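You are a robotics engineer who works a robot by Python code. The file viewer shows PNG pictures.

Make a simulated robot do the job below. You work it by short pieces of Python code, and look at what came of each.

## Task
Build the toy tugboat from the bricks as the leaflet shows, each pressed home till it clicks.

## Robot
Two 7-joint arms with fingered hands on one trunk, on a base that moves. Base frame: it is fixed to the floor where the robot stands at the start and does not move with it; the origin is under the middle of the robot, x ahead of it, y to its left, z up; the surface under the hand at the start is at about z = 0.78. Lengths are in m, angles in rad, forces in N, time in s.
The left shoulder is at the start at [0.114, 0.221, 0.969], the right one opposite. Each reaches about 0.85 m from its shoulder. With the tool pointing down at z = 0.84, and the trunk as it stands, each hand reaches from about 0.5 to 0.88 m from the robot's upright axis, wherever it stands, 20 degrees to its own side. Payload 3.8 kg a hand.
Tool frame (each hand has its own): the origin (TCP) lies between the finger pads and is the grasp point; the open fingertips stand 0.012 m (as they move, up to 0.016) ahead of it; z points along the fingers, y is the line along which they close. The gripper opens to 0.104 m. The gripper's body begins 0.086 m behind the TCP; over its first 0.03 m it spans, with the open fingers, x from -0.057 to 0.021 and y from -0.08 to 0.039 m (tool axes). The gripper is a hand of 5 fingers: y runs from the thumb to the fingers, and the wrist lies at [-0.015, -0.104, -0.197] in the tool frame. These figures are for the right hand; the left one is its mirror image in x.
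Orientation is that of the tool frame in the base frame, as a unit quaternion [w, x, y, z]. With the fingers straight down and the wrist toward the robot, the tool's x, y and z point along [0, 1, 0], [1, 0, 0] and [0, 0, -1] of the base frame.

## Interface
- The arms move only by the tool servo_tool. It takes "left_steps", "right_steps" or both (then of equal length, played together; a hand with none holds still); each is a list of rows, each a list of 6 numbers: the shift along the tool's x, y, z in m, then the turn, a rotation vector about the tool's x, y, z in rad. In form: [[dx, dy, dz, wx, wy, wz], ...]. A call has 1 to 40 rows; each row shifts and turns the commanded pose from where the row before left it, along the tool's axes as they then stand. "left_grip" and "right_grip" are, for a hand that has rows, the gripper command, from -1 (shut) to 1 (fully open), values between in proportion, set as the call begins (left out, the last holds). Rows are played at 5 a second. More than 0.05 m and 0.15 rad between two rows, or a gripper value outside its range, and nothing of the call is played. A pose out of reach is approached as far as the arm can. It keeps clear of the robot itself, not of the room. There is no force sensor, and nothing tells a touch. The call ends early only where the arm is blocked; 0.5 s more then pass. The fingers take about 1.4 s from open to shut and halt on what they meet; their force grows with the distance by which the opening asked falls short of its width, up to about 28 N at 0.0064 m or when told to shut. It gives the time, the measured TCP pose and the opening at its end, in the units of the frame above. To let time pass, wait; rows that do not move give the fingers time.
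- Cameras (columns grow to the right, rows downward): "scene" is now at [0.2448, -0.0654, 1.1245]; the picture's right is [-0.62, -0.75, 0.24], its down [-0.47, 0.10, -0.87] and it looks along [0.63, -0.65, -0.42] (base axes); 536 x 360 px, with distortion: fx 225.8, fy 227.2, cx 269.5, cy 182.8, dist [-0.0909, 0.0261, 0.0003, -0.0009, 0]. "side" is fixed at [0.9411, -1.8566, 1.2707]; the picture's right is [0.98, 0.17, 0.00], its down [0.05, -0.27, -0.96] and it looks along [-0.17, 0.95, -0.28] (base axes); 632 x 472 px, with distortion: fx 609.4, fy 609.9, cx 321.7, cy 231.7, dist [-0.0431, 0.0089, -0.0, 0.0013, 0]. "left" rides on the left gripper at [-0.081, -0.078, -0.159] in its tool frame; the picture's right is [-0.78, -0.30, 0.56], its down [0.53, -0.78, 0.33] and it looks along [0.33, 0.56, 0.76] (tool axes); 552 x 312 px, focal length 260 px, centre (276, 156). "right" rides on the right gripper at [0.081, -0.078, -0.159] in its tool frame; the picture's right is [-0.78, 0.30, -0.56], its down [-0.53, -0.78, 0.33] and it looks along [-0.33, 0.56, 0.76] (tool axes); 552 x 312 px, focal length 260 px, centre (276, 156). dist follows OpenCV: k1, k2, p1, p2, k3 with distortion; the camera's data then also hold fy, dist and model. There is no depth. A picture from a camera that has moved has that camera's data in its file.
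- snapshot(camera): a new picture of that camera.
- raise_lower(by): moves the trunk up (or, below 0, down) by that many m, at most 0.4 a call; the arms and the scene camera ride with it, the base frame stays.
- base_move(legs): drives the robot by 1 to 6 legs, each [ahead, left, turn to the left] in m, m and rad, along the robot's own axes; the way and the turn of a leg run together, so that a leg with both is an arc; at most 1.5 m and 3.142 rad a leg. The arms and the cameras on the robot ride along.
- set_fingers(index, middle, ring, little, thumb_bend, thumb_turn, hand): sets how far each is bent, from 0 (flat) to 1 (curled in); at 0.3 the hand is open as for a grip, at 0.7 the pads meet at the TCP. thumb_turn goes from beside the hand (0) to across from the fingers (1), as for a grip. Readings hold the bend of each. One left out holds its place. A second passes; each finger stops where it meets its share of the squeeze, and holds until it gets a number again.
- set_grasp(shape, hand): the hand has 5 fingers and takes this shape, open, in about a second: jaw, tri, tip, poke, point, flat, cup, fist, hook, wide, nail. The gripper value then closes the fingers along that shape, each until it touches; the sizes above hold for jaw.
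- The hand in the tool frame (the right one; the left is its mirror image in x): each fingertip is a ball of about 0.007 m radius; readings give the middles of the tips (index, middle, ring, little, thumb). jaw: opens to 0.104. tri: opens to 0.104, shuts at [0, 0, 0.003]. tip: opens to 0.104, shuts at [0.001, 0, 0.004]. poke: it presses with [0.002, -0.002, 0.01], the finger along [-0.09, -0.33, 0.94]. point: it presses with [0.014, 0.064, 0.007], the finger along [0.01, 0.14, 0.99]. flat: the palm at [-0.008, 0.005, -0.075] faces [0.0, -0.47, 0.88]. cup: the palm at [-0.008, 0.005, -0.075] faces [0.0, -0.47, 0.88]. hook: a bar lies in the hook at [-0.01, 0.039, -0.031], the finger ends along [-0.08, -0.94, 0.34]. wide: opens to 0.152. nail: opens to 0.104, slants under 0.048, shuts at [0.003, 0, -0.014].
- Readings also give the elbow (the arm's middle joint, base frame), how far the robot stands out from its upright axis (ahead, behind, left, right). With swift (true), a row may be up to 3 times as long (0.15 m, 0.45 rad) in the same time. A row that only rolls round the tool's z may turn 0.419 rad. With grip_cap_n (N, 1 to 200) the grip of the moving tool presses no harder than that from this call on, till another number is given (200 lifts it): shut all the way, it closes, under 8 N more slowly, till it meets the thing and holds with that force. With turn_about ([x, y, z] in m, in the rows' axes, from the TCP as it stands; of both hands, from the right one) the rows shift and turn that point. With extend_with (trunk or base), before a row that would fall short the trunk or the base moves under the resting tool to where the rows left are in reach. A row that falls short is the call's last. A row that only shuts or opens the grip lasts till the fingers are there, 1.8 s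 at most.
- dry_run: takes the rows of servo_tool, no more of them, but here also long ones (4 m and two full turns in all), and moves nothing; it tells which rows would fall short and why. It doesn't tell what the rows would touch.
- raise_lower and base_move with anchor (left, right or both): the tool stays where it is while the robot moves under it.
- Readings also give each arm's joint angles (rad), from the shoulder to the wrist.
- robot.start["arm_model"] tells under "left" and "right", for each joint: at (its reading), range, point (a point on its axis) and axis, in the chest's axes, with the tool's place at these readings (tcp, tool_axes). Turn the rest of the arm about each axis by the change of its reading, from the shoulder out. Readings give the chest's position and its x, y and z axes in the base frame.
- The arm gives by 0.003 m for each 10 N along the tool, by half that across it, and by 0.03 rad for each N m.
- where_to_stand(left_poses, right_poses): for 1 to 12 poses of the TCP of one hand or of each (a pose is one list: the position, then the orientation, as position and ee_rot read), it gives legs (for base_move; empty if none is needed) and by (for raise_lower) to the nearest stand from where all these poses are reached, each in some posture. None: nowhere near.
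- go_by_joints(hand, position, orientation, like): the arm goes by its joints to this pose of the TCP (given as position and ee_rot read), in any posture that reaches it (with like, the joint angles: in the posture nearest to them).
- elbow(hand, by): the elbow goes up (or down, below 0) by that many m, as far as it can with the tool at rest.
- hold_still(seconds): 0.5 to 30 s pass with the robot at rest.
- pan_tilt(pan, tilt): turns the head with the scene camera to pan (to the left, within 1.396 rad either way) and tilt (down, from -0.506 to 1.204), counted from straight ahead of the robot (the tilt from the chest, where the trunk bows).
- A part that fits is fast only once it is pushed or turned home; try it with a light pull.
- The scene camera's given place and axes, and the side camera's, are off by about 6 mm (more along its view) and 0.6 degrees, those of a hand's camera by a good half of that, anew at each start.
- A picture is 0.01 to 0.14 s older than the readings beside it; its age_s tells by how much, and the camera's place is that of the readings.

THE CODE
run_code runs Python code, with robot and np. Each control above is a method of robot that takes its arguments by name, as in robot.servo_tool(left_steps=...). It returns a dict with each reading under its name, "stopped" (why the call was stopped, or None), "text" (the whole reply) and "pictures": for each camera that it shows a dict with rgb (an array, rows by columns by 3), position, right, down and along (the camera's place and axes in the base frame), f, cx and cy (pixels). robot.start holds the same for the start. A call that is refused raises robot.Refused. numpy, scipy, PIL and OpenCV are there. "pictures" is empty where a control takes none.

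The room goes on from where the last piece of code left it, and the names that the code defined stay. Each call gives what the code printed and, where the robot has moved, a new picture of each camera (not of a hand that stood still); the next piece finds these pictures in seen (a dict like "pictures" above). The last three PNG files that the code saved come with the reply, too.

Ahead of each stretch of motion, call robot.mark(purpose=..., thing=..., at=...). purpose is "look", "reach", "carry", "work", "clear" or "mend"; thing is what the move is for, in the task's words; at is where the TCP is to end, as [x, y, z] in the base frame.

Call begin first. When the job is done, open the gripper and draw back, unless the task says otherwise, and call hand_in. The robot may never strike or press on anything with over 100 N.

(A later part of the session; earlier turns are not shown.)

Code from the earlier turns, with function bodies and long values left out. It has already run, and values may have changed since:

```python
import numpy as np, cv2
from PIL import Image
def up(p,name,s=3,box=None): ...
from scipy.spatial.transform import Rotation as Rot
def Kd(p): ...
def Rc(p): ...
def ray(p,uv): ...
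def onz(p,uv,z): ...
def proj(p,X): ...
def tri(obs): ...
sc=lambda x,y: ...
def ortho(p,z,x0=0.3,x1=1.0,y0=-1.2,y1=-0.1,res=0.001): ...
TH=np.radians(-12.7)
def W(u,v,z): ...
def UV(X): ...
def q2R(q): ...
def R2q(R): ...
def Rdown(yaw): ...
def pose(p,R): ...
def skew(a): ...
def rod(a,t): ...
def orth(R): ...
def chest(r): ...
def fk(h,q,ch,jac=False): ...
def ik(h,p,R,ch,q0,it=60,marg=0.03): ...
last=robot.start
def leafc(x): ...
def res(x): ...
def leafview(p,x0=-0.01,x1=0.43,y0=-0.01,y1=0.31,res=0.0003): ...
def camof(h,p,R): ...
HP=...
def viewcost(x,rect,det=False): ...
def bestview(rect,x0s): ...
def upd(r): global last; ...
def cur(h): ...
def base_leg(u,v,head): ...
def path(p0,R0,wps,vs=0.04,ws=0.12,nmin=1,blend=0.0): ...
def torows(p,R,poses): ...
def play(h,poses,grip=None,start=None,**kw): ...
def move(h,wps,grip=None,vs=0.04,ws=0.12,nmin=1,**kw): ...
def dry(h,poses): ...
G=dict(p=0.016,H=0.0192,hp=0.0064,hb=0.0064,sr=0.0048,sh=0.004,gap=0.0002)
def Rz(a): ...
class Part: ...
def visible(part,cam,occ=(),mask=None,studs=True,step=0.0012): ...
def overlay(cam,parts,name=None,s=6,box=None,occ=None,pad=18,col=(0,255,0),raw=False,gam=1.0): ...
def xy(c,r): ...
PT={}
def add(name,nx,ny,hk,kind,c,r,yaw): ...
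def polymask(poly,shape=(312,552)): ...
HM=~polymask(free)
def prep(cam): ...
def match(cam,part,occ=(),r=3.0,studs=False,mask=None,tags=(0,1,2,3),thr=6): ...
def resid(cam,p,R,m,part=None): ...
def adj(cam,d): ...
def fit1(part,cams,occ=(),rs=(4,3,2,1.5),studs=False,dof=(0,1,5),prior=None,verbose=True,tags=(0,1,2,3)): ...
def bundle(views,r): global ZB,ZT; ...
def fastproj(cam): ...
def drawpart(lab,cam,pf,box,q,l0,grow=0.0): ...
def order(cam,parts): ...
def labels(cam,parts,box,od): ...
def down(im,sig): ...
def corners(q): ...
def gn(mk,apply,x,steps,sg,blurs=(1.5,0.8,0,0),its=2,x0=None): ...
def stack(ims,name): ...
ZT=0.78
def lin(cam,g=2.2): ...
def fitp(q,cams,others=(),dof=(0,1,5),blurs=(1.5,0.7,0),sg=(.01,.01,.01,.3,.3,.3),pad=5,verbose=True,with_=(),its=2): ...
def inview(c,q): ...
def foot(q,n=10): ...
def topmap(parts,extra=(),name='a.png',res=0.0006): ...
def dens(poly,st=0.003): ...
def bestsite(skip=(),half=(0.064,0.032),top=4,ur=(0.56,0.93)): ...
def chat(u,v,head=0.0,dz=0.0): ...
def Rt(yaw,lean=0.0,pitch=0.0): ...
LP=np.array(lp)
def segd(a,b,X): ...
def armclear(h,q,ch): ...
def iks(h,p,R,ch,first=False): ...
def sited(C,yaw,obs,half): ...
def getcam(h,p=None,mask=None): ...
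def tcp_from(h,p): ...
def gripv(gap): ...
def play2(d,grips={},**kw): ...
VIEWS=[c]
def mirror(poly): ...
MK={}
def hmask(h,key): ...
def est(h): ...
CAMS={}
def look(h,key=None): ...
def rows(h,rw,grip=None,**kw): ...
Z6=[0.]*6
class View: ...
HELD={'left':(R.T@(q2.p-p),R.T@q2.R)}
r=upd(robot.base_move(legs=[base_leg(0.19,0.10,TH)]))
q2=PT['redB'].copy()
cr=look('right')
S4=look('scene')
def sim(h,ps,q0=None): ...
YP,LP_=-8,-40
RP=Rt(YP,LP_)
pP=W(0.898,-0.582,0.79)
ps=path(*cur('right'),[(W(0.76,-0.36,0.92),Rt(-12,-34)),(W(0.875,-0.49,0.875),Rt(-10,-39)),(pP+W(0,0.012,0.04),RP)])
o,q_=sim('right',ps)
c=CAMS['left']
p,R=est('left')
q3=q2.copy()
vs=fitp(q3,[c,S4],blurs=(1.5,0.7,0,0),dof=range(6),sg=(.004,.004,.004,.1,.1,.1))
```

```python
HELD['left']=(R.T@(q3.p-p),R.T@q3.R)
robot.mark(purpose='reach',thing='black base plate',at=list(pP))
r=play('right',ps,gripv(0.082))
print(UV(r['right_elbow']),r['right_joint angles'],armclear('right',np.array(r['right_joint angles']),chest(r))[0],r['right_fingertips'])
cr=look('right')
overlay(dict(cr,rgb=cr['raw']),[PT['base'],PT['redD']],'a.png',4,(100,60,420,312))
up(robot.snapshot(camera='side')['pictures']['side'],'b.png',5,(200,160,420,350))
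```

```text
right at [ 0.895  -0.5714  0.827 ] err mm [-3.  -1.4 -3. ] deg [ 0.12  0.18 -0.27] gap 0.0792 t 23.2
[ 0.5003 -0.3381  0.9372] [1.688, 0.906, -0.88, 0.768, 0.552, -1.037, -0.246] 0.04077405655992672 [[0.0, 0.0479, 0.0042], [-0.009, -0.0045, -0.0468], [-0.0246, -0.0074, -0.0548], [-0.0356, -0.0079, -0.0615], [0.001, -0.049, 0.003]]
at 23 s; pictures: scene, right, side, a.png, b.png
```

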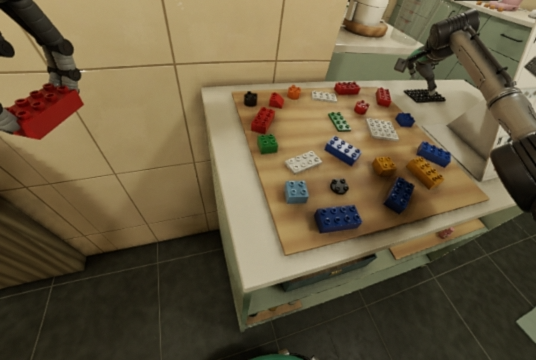

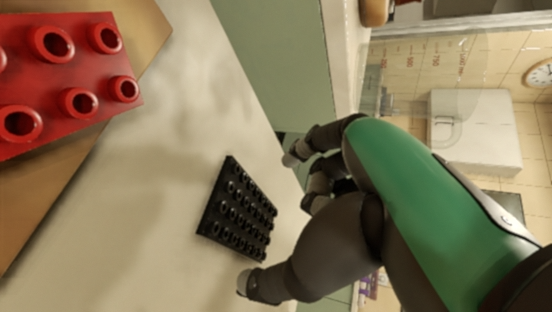

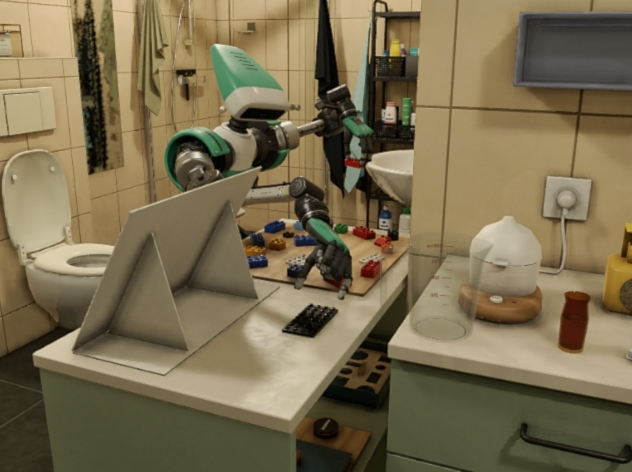

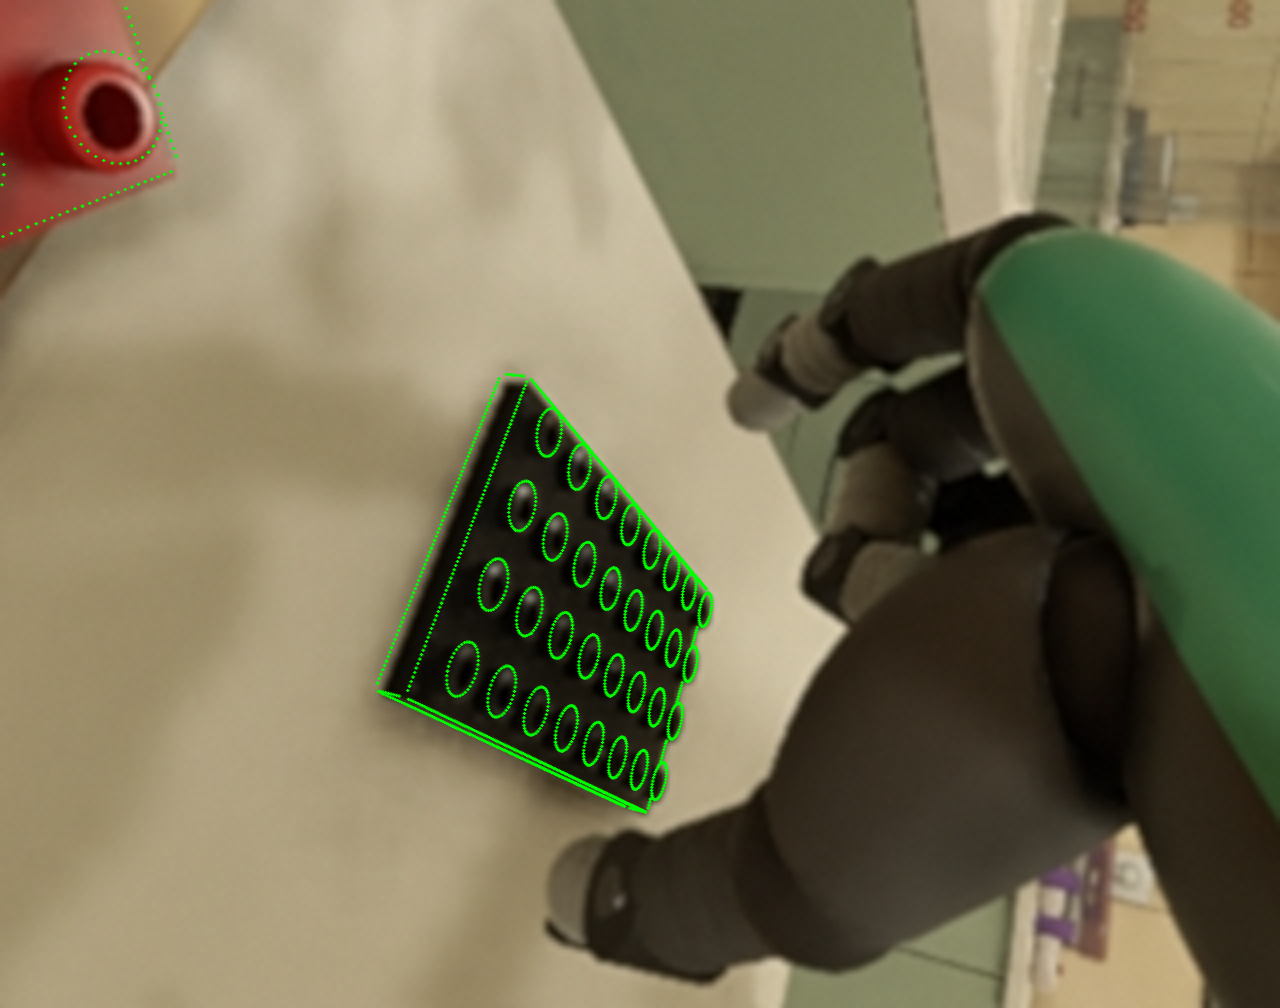

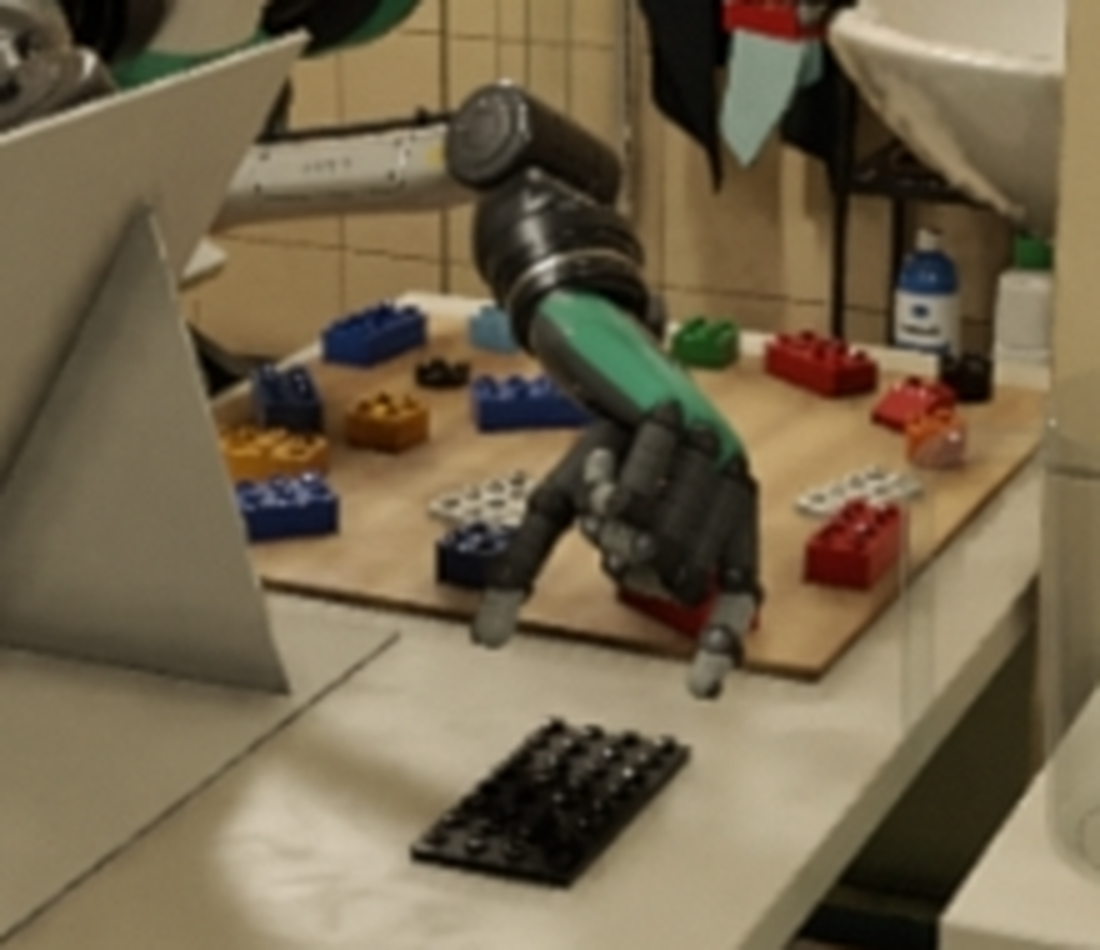

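```python
MK['tip80']=mirror([(551,240),(440,150),(365,108),(330,115),(300,128),(280,152),(280,166),(295,170),(305,165),(297,205),(303,222),(290,245),(285,258),(255,265),(237,270),(232,295),(250,304),(290,311),(551,311)])
cr['mask']=hmask('right','tip80');SD=look('side')
def fitG(q,cams,keys,dof=(0,1,2,5),blurs=(1,0,0),keep=False,z=4):
    q=q.copy();G0=dict(G);p0,R0_=q.p.copy(),q.R.copy();dof=list(dof);n=len(dof)
    def ap(x):
        d=np.zeros(6);d[dof]=x[:n];q.p=p0+d[:3];q.R=Rot.from_rotvec(d[3:]).as_matrix()@R0_
        for k,v in zip(keys,x[n:]): G[k]=v
    x,sd,vs=gn(lambda bl:[(View(c,[q],blur=bl,pad=5,sig=0.7),(lambda x,c=c:c),list(range(n+len(keys)))) for c in cams],ap,np.r_[np.zeros(n),[G[k] for k in keys]],np.r_[np.array([3e-4]*3+[.012]*3)[dof],[2e-4]*len(keys)],np.r_[np.array([.004]*3+[.05]*3)[dof],[.002]*len(keys)],blurs=blurs,its=3)
    print(q.name,UV(q.p),round(np.degrees(q.yaw-TH),2),{k:round(G[k]*1e3,2) for k in keys},np.round(sd[n:]*1e3,2),[round(float(v.cost),2) for v in vs])
    G.update(G0);return q,[v.show(z) for v in vs]
ims=[]
q_,im=fitG(PT['redD'],[cr],['sh','sr','si'],dof=range(6));ims+=im
q_,im=fitG(PT['base'],[cr],['hb','sh','sr'],dof=(0,1,2,5));ims+=im
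q_,im=fitG(PT['base'],[cr],['hb'],dof=(0,1,5))
q_,im=fitG(PT['base'],[cr,SD],['hb','sh'],dof=(0,1,2,5))
stack(ims,'a.png');ims=[]
q_,im=fitG(q3,[S4],['H','sh','sr','si'],dof=range(6),z=5);ims+=im
q_,im=fitG(PT['gplate'],[VIEWS[1]],['hp','sh','sr','si']);ims+=im
q_,im=fitG(PT['whiteB'],[VIEWS[0]],['hp','sh','sr','si']);
q_,im=fitG(PT['orange'],[VIEWS[1]],['H','sh','sr','si']);
q_,im=fitG(PT['slope'],[VIEWS[1]],['lip','H'],z=6);ims+=im
stack(ims,'b.png')
```

```text
redD [ 0.8762 -0.4268  0.7879] -31.08 {'sh': np.float64(3.95), 'sr': np.float64(4.53), 'si': np.float64(2.96)} [0.02 0.01 0.  ] [0.32]
base [ 0.8975 -0.6211  0.7804] 90.66 {'hb': np.float64(6.01), 'sh': np.float64(4.21), 'sr': np.float64(4.46)} [0.03 0.02 0.02] [0.2]
base [ 0.8976 -0.6216  0.78  ] 90.68 {'hb': np.float64(6.2)} [0.01] [0.21]
base [ 0.8976 -0.6211  0.7803] 90.68 {'hb': np.float64(5.91), 'sh': np.float64(4.17)} [0.02 0.02] [0.2, 0.56]
redB [0.6863 0.2186 0.9297] -24.82 {'H': np.float64(18.34), 'sh': np.float64(4.39), 'sr': np.float64(4.75), 'si': np.float64(3.0)} [0.05 0.04 0.04 0.07] [0.28]
gplate [ 0.7955 -0.2434  0.7899] -4.81 {'hp': np.float64(3.9), 'sh': np.float64(3.88), 'sr': np.float64(4.64), 'si': np.float64(3.07)} [0.14 0.11 0.01 0.01] [0.29]
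whiteB [ 0.9    -0.2534  0.7871] 70.75 {'hp': np.float64(7.62), 'sh': np.float64(4.2), 'sr': np.float64(4.6), 'si': np.float64(3.0)} [0.07 0.04 0.01 0.01] [0.69]
orange [ 0.9143 -0.1738  0.7878] 43.31 {'H': np.float64(18.3), 'sh': np.float64(4.43), 'sr': np.float64(4.6), 'si': np.float64(2.93)} [0.11 0.08 0.03 0.02] [0.43]
slope [ 0.8855 -0.1185  0.7865] -118.31 {'lip': np.float64(6.9), 'H': np.float64(18.91)} [0.09 0.07] [0.23]
at 23 s; pictures: a.png, b.png
```

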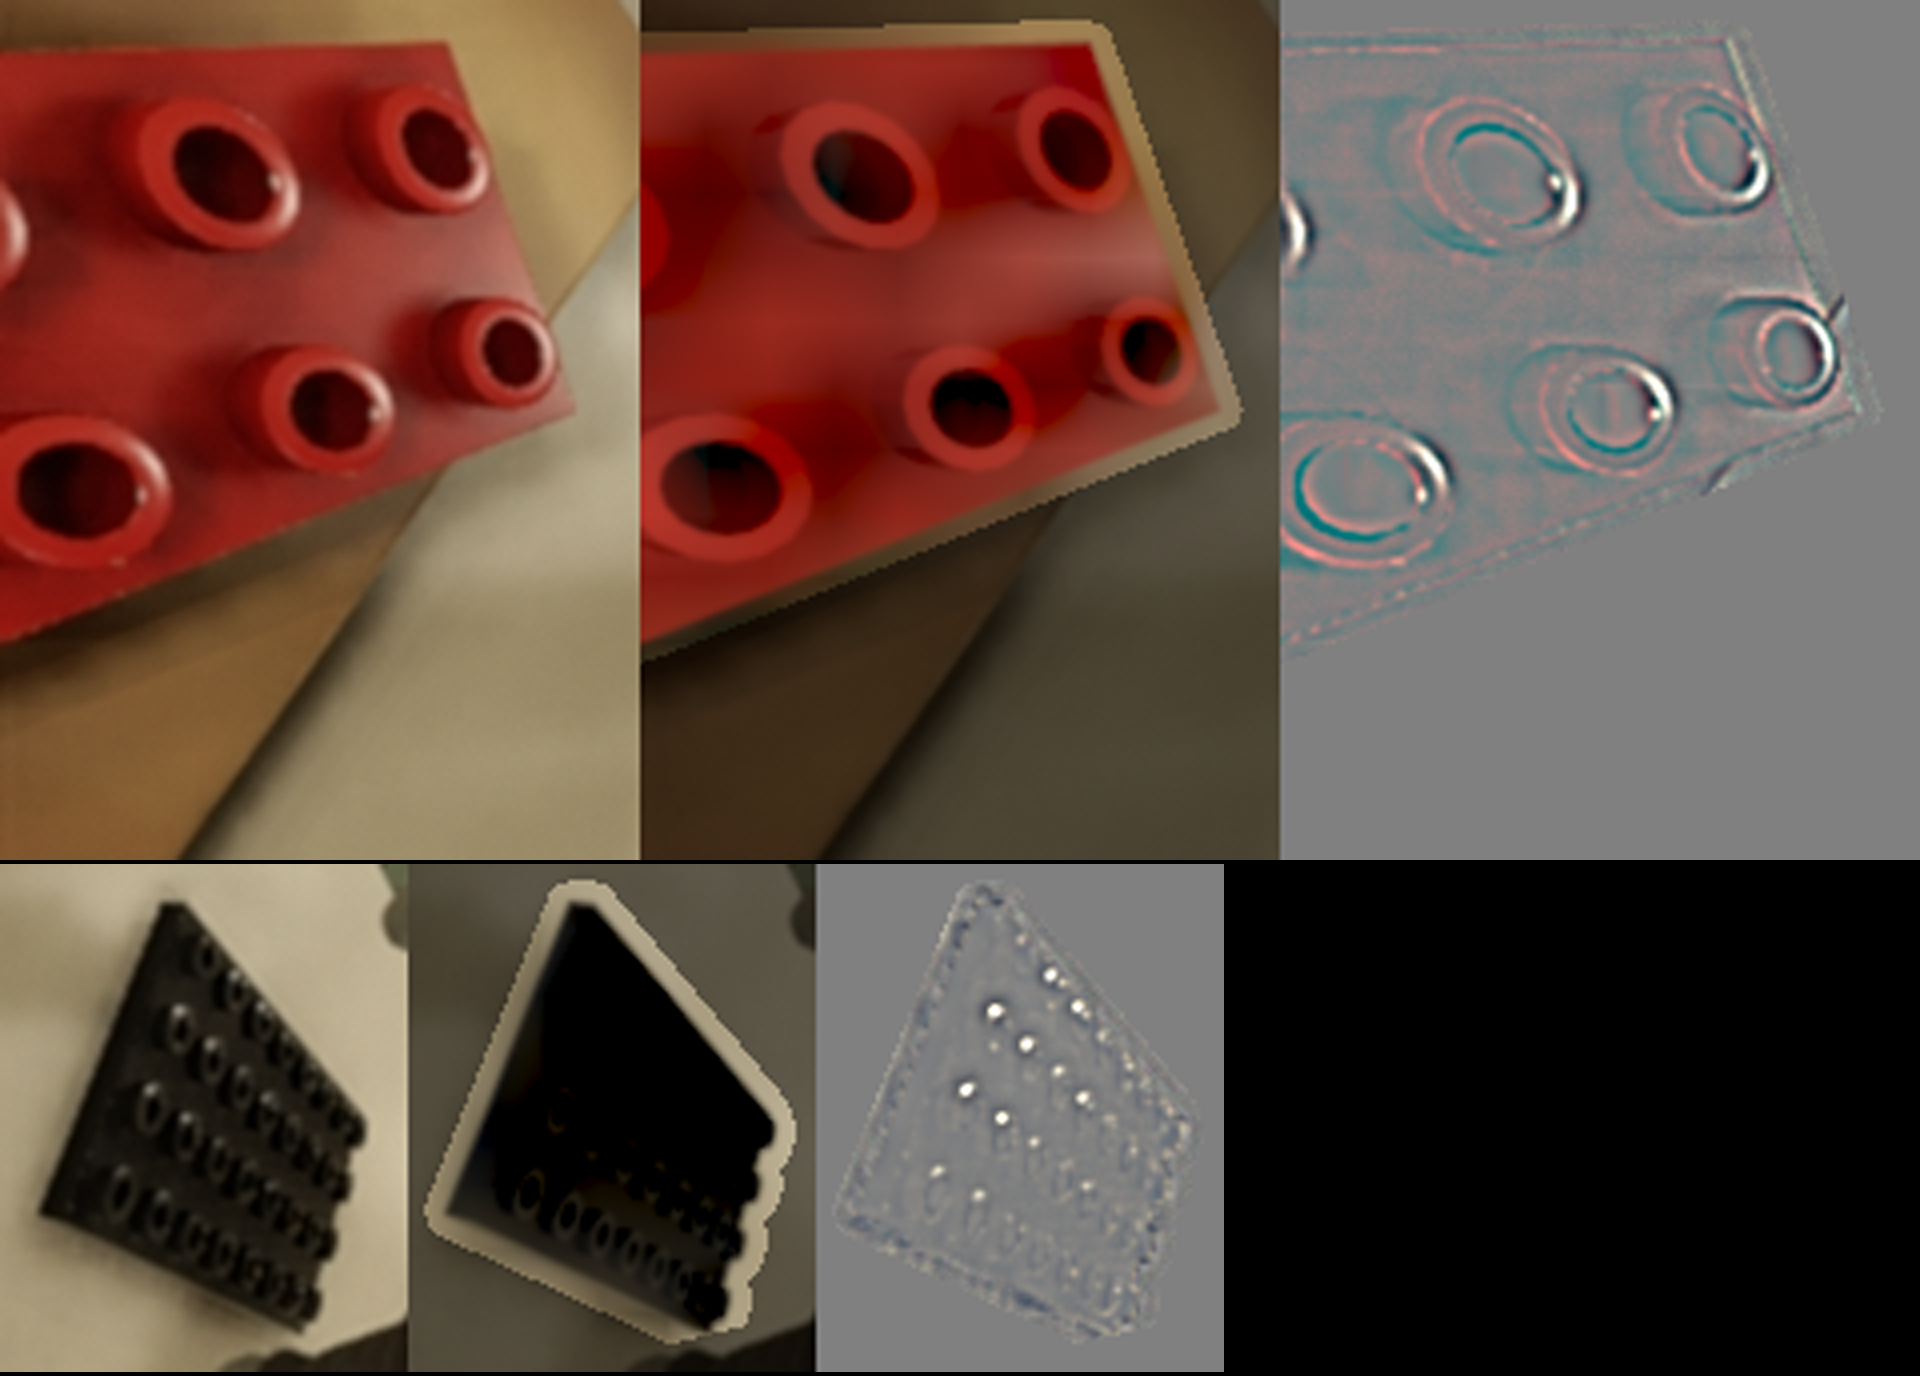

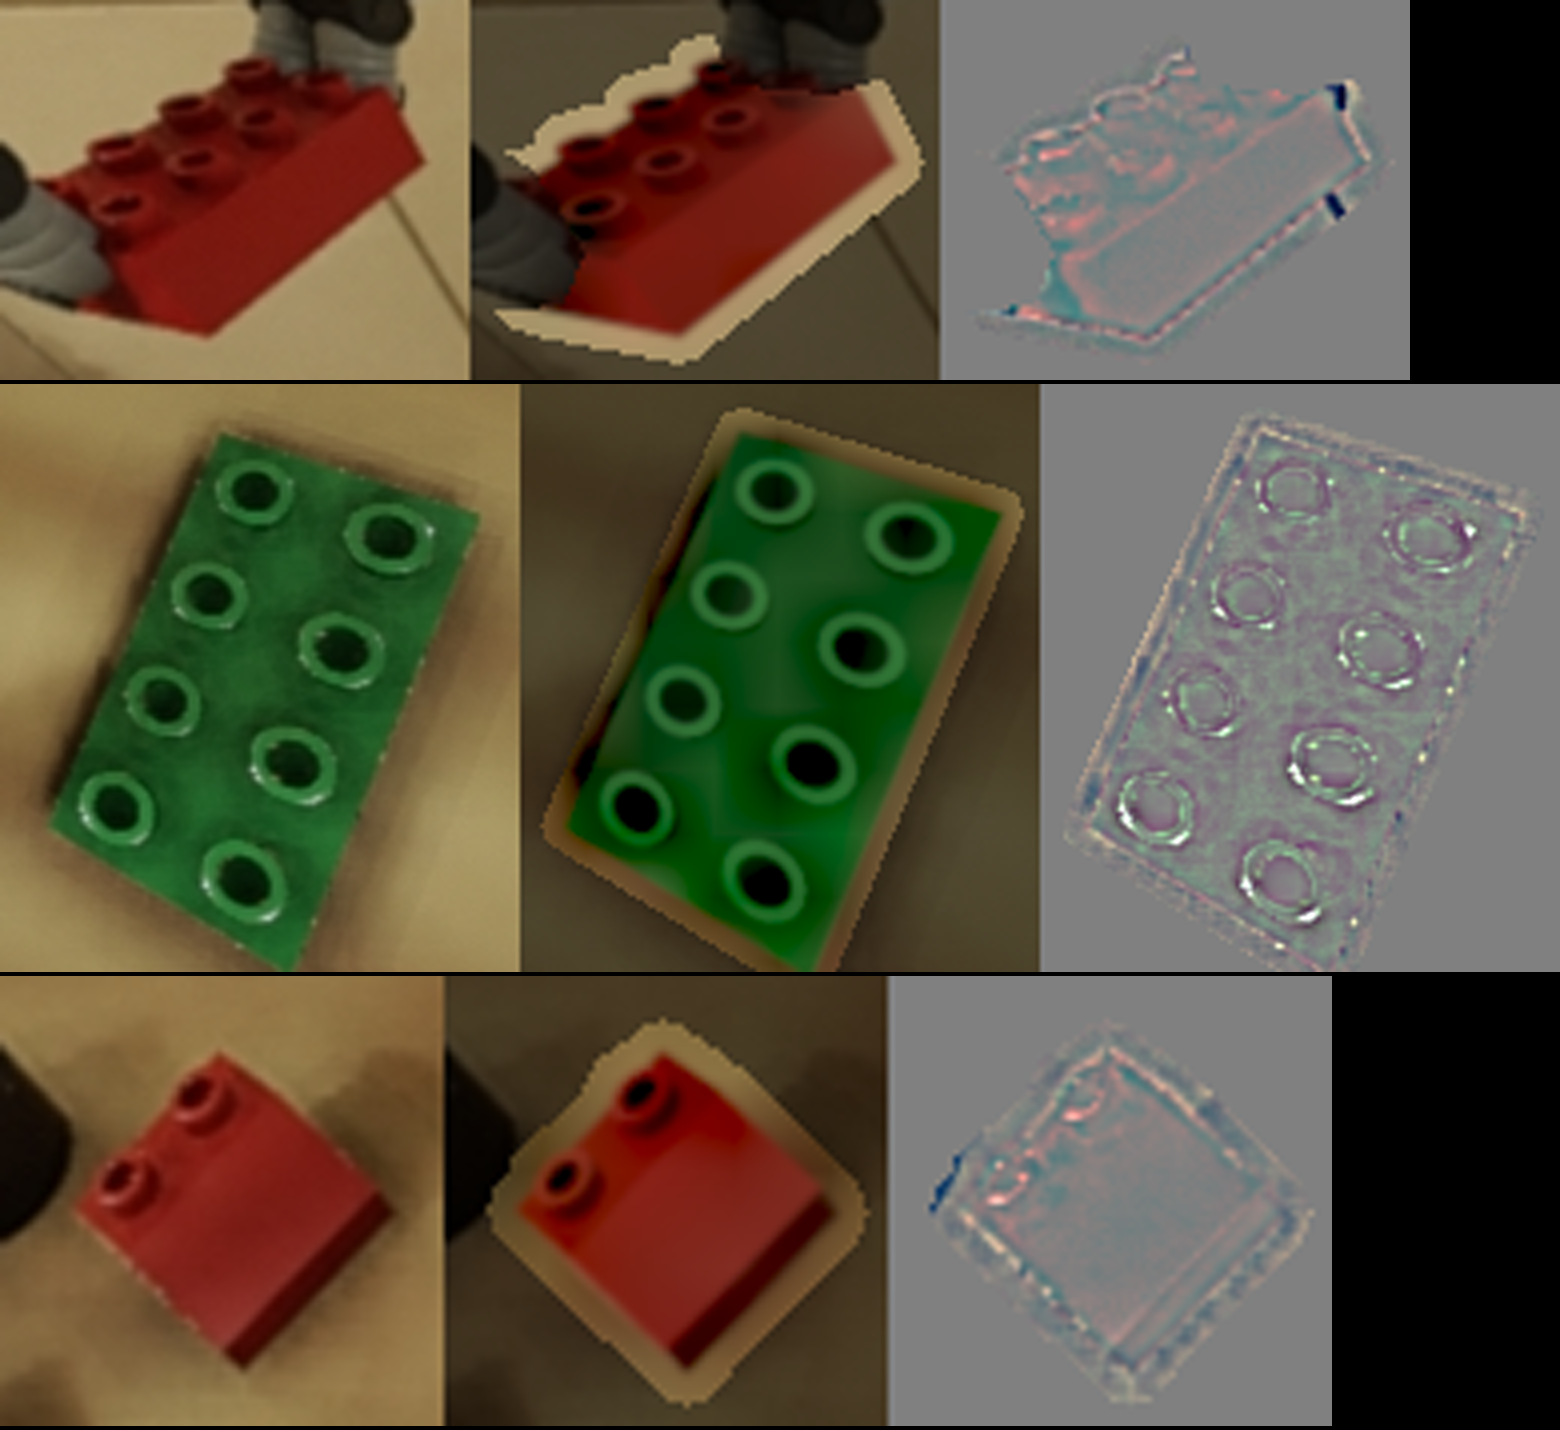

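```python
G.update(sh=0.0044,sr=0.0046,si=0.003,lip=0.007,gap=0.0004)
qb=PT['base'];fitp(qb,cr,blurs=(0.7,0))
st=est('right');print(UV(st[0]),UV(cur('right')[0]),UV(fk('right',last['right_joint angles'],chest(last))[0]))
pP=qb.p+qb.R@[0.038,0,0]+[0,0,0.009];RP=Rt(-7,-40)
ps=path(*st,[(pP,RP)],vs=0.012,nmin=5)
print(sim('right',ps)[0][-1])
r=play('right',ps,start=st)
cr=look('right','tip80');q2=qb.copy();fitp(q2,cr,blurs=(1.5,0.7,0));p,R=est('right')
print(UV(p),'tips vs plate',[(q2.R.T@(p+R@t-q2.p)*1e3).round(1) for t in cr['tips'][[0,4]]])
overlay(dict(cr,rgb=cr['raw']),[q2],'a.png',5,(180,110,420,312));
```

```text
base uv [ 0.8976 -0.6211  0.78  ] yaw 90.64 | moved mm [-0.69 -1.31  0.  ] deg [ 0.   0.  -0.2] | sd [0.01 0.02 0.01] cost [0.24]
[ 0.8953 -0.5707  0.8271] [ 0.895  -0.5714  0.827 ] [ 0.8951 -0.5718  0.8273]
[ 0.0001  0.0375  0.0767  0.502  -0.3358  0.9233]
right at [ 0.9008 -0.5834  0.7917] err mm [ 3.7 -0.4  2.7] deg [-0.26 -0.25  0.47] gap 0.0793 t 24.7
base uv [ 0.8984 -0.6241  0.78  ] yaw 91.02 | moved mm [ 0.88 -3.03  0.  ] deg [0.   0.   0.37] | sd [0.02 0.02 0.03] cost [0.3]
[ 0.8992 -0.5846  0.7907] tips vs plate [array([ 30.4, -48.6,   7.6]), array([44.8, 47.3,  7.6])]
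at 25 s; pictures: scene, right, side, a.png
```

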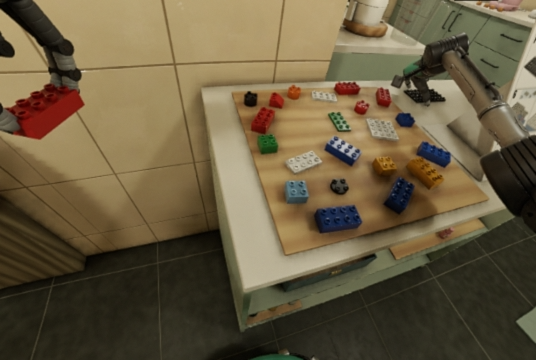

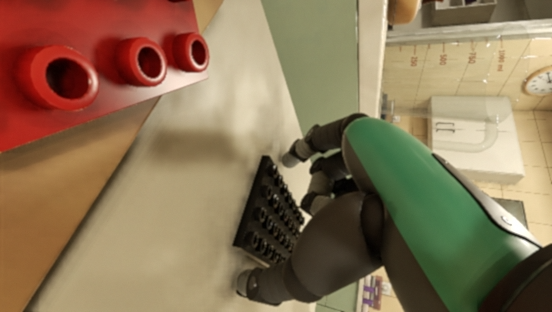

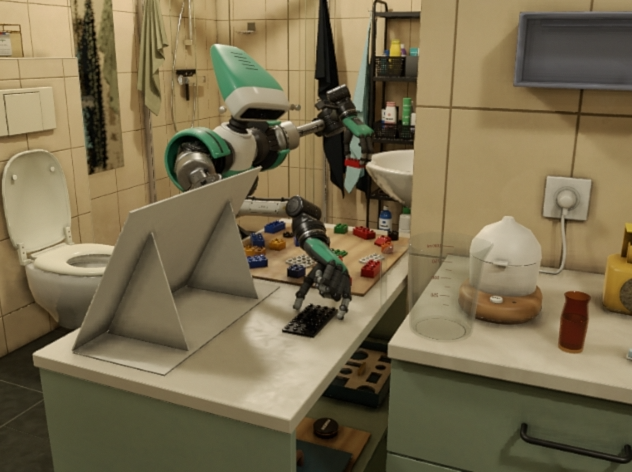

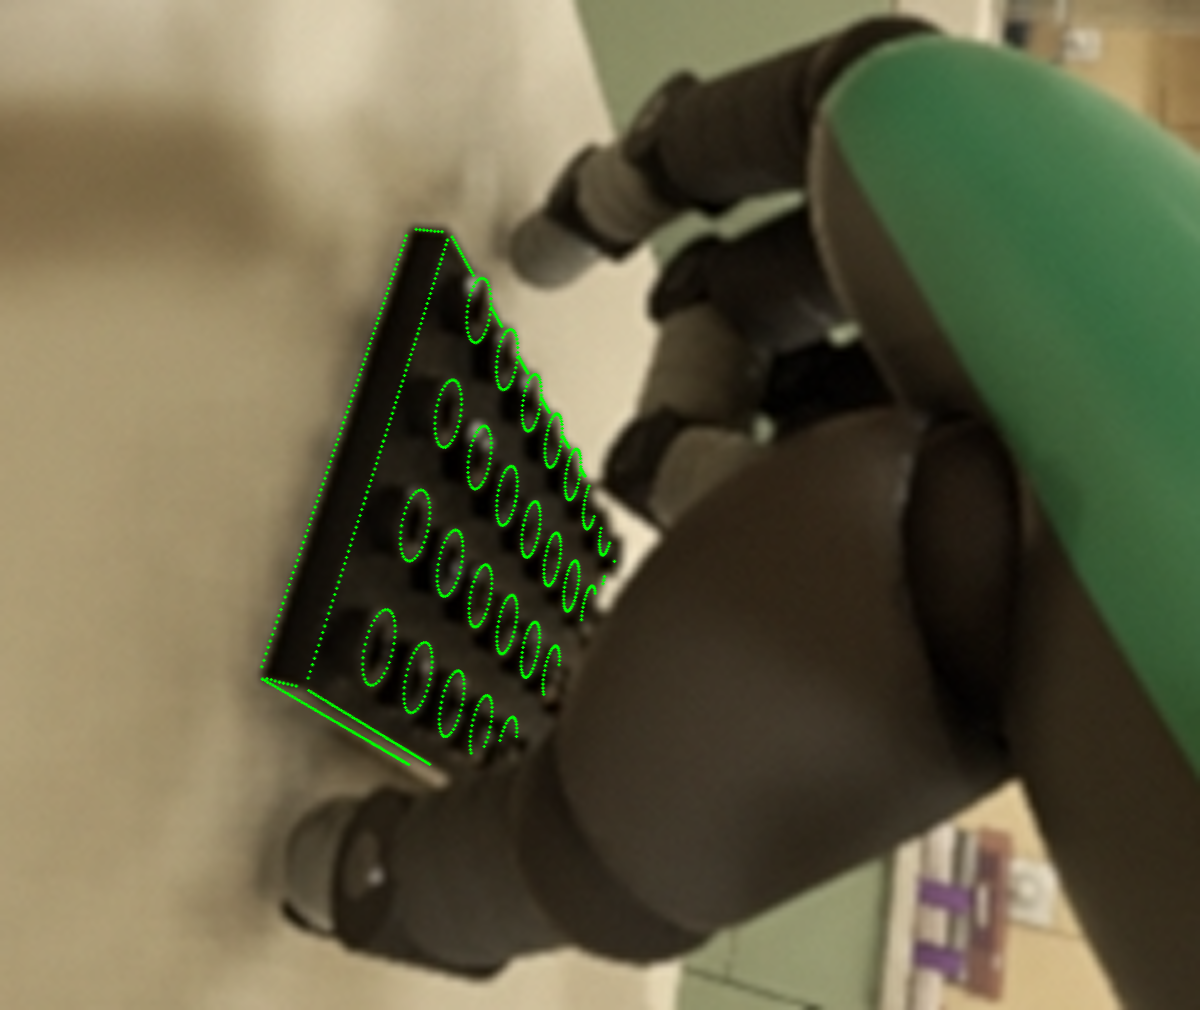

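```python
def wrows(h,ds,grip=None,**kw):
    """rows given as world shifts (u,v,z)"""
    R=cur(h)[1];return rows(h,[list(R.T@W(*d))+[0,0,0] for d in ds],grip,**kw)
rows('right',[Z6],-1,grip_cap_n=10)
print(last['right_fingertips'])
c1=look('right','tip80')
robot.mark(purpose='carry',thing='black base plate',at=list(W(0.765,-0.112,0.797)))
wrows('right',[(0,0,0.003),(0,0,0.005)])
print(last['right_fingertips'])
cr=look('right','tip80');SD=look('side')
stack([np.hstack([cv2.resize(k['raw'][110:312,180:360],None,fx=4,fy=4,interpolation=cv2.INTER_CUBIC) for k in(c1,cr)])],'a.png')
overlay(dict(SD,rgb=SD['raw']),[qb],'b.png',8,(270,270,360,350),raw=True);
```

```text
right at [ 0.8999 -0.5838  0.7939] gap 0.0493 t 26.3
[[-0.0001, 0.0303, 0.0035], [-0.0087, -0.0043, -0.0531], [-0.0247, -0.0069, -0.0596], [-0.0361, -0.0077, -0.0656], [-0.0013, -0.0348, 0.0032]]
right at [ 0.8984 -0.5837  0.7985] gap 0.0318 t 27.2
[[0.0017, 0.0167, 0.0028], [-0.0095, -0.0017, -0.0577], [-0.0252, -0.0049, -0.0641], [-0.0364, -0.0063, -0.0701], [0.0, -0.0212, 0.0023]]
at 27 s; pictures: scene, right, side, a.png, b.png
```

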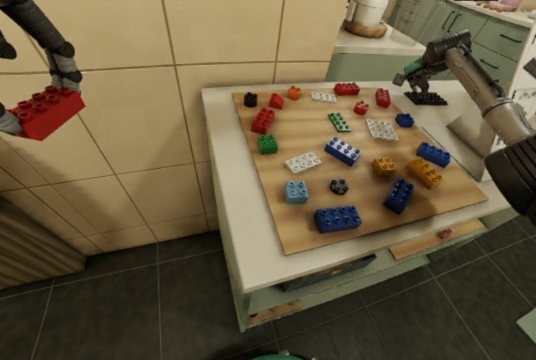

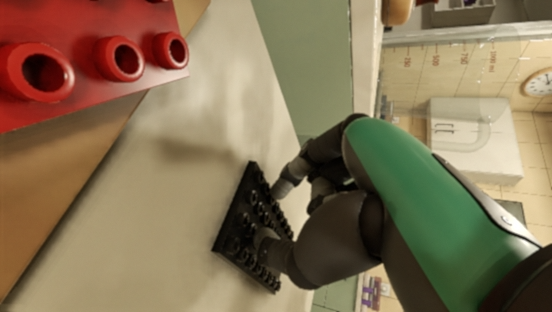

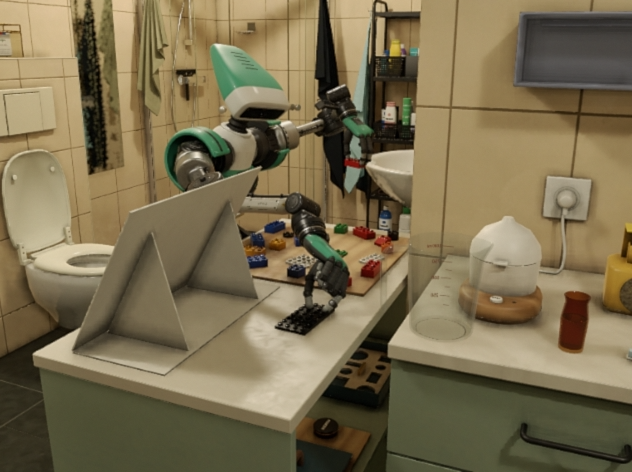

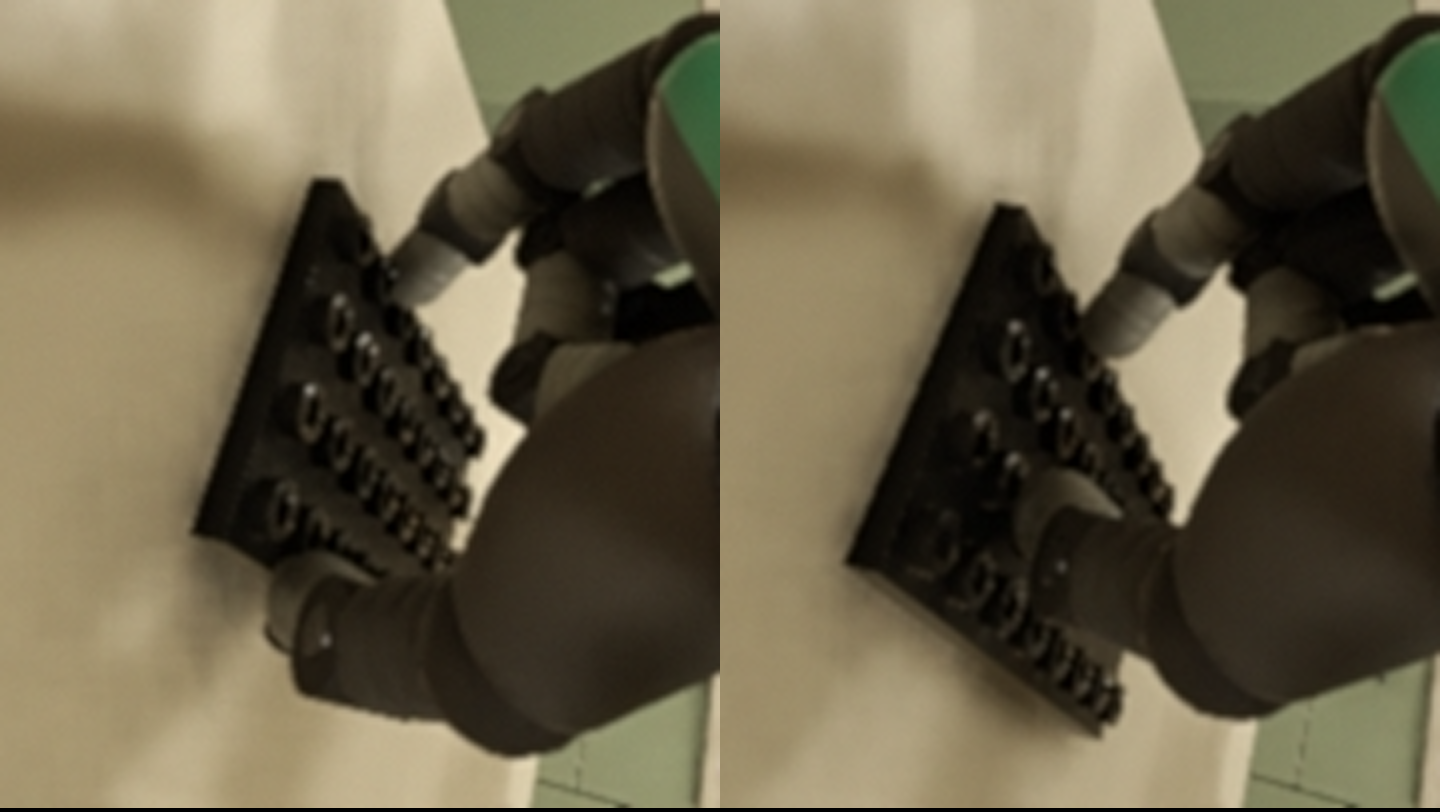

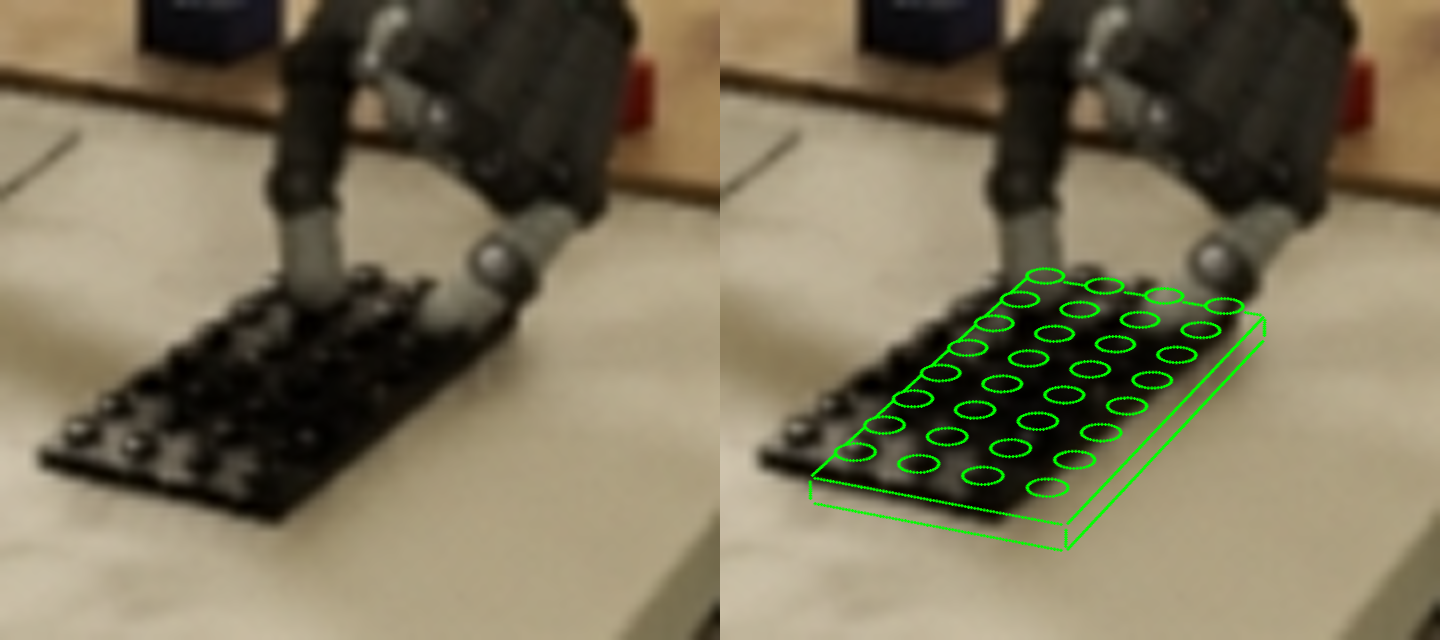

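```python
MK['tip32']=mirror([(551,240),(440,150),(365,108),(330,115),(298,143),(280,168),(268,186),(270,200),(282,203),(305,185),(305,205),(309,212),(296,222),(292,238),(278,226),(262,224),(250,236),(254,258),(266,268),(286,275),(300,292),(320,295),(340,311),(551,311)])
cr['mask']=hmask('right','tip32');S5=look('scene')
SD['mask']=polymask([(300,270),(315,270),(314,308),(305,309),(302,295)],(472,632))|polymask([(320,312),(322,303),(330,295),(345,285),(340,303),(328,313)],(472,632))
q2=qb.copy();q2.R=Rz(qb.yaw-np.radians(7));q2.p=qb.p+W(-0.010,0,0)
vs=fitp(q2,[cr,SD],blurs=(2.5,1.5,0.7,0),dof=(0,1,2,3,4,5),sg=(.01,.01,.005,.1,.1,.2))
p,R=est('right')
print(UV(p),'tips vs plate',[(q2.R.T@(p+R@t-q2.p)*1e3).round(1) for t in cr['tips'][[0,4]]],UV(corners(q2)[[0,2,4,6]]))
stack([v.show(4) for v in vs],'a.png')
overlay(dict(cr,rgb=cr['raw']),[q2],'b.png',6,(190,140,330,305),raw=True,gam=0.6);
```

```text
base uv [ 0.8838 -0.6178  0.7798] yaw 85.35 | moved mm [-3.76  3.27 -0.16] deg [0.05 0.17 1.7 ] | sd [0.02 0.05 0.02 0.02 0.03 0.02] cost [0.22, 0.81]
[ 0.8973 -0.5842  0.7978] tips vs plate [array([ 33.5, -27.4,  14.9]), array([33.9, 10.5, 16.1])] [[ 0.9103 -0.684   0.7797]
 [ 0.8469 -0.6788  0.7799]
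 [ 0.9207 -0.5568  0.7798]
 [ 0.8573 -0.5516  0.78  ]]
at 27 s; pictures: a.png, b.png
```

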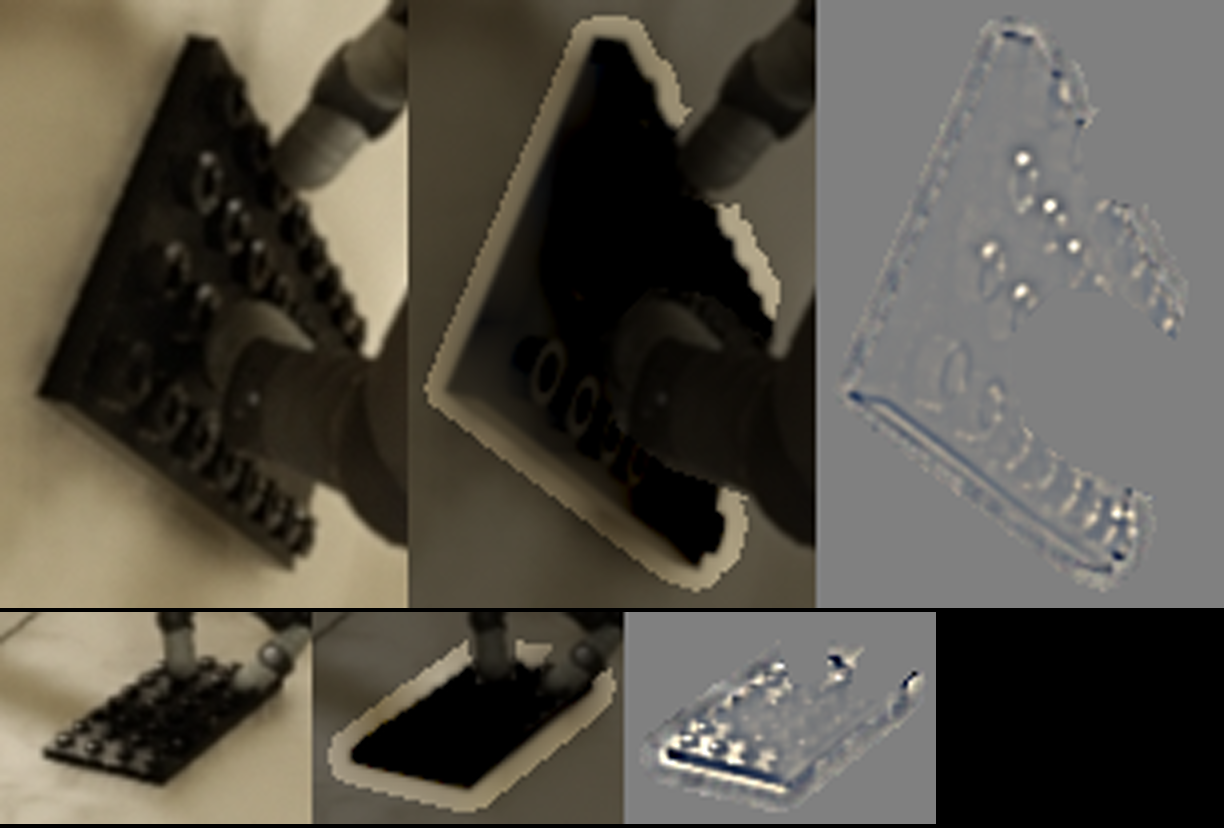

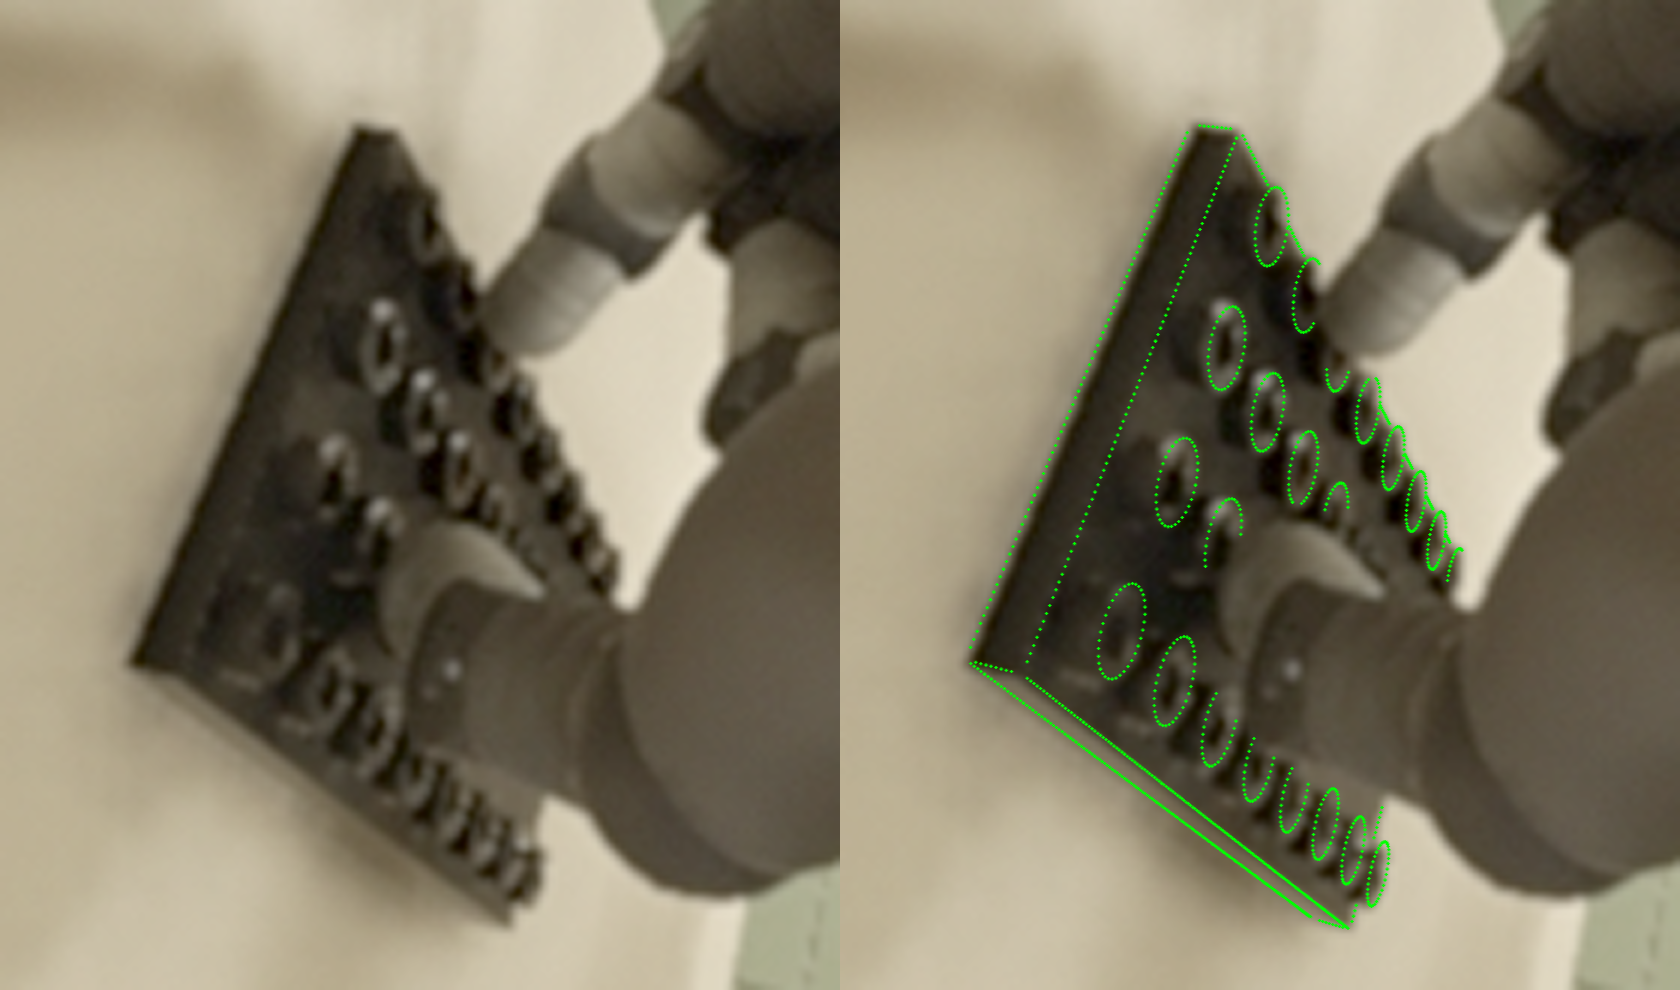

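```python
qb.p=np.r_[q2.p[:2],ZT];qb.R=Rz(q2.yaw)
def tipsov(c,box,s=7,gam=0.6,parts=()):
    im=overlay(dict(c,rgb=c['raw']),list(parts),None,s,box,gam=gam) if parts else cv2.resize((255*(c['raw'][box[1]:box[3],box[0]:box[2]]/255.)**gam).astype(np.uint8),None,fx=s,fy=s,interpolation=cv2.INTER_CUBIC)
    p,R=tcp_from(c['h'],c['nom'])
    for t in c['tips'][[0,1,4]]:
        X=p+R@t;uv=proj(c,X)[0];rr=0.007/np.linalg.norm(X-c['position'])*260
        cv2.circle(im,tuple(int(a) for a in (uv-box[:2]+.5)*s),int(rr*s),(0,255,255),1)
    return im
c1['mask']=polymask([(551,240),(440,150),(365,108),(330,115),(296,143),(275,175),(280,188),(303,180),(300,210),(308,222),(296,235),(292,252),(275,250),(256,245),(244,256),(246,274),(256,286),(290,296),(340,311),(551,311)])
q1=qb.copy();q1.p=qb.p+W(0.012,-0.003,0);q1.R=Rz(TH+np.radians(89));fitp(q1,c1,blurs=(2.5,1.5,0.7,0),dof=(0,1,2,5),sg=(.01,.01,.002,.1,.1,.2))
p,R=tcp_from('right',c1['nom']);print('tips vs plate',[(q1.R.T@(p+R@t-q1.p)*1e3).round(1) for t in c1['tips'][[0,4]]])
c0=[v for v in VIEWS if v.get('h')=='right' and v.get('clock')==24.7][0]
Image.fromarray(np.hstack([tipsov(c0,(220,130,320,312)),tipsov(c1,(220,130,320,312))])).save('a.png')
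cL=[v for v in VIEWS if v.get('h')=='left' and v.get('clock')==20.1][0]
Image.fromarray(tipsov(cL,(220,130,340,300))).save('b.png')
```

```text
base uv [ 0.9003 -0.6227  0.7794] yaw 90.69 | moved mm [ 4.52 -1.89 -0.56] deg [0.   0.   1.69] | sd [0.02 0.06 0.03 0.02] cost [0.28]
tips vs plate [array([ 33.1, -30.8,  11.7]), array([40.5, 33.9, 12.1])]
at 27 s; pictures: a.png, b.png
```

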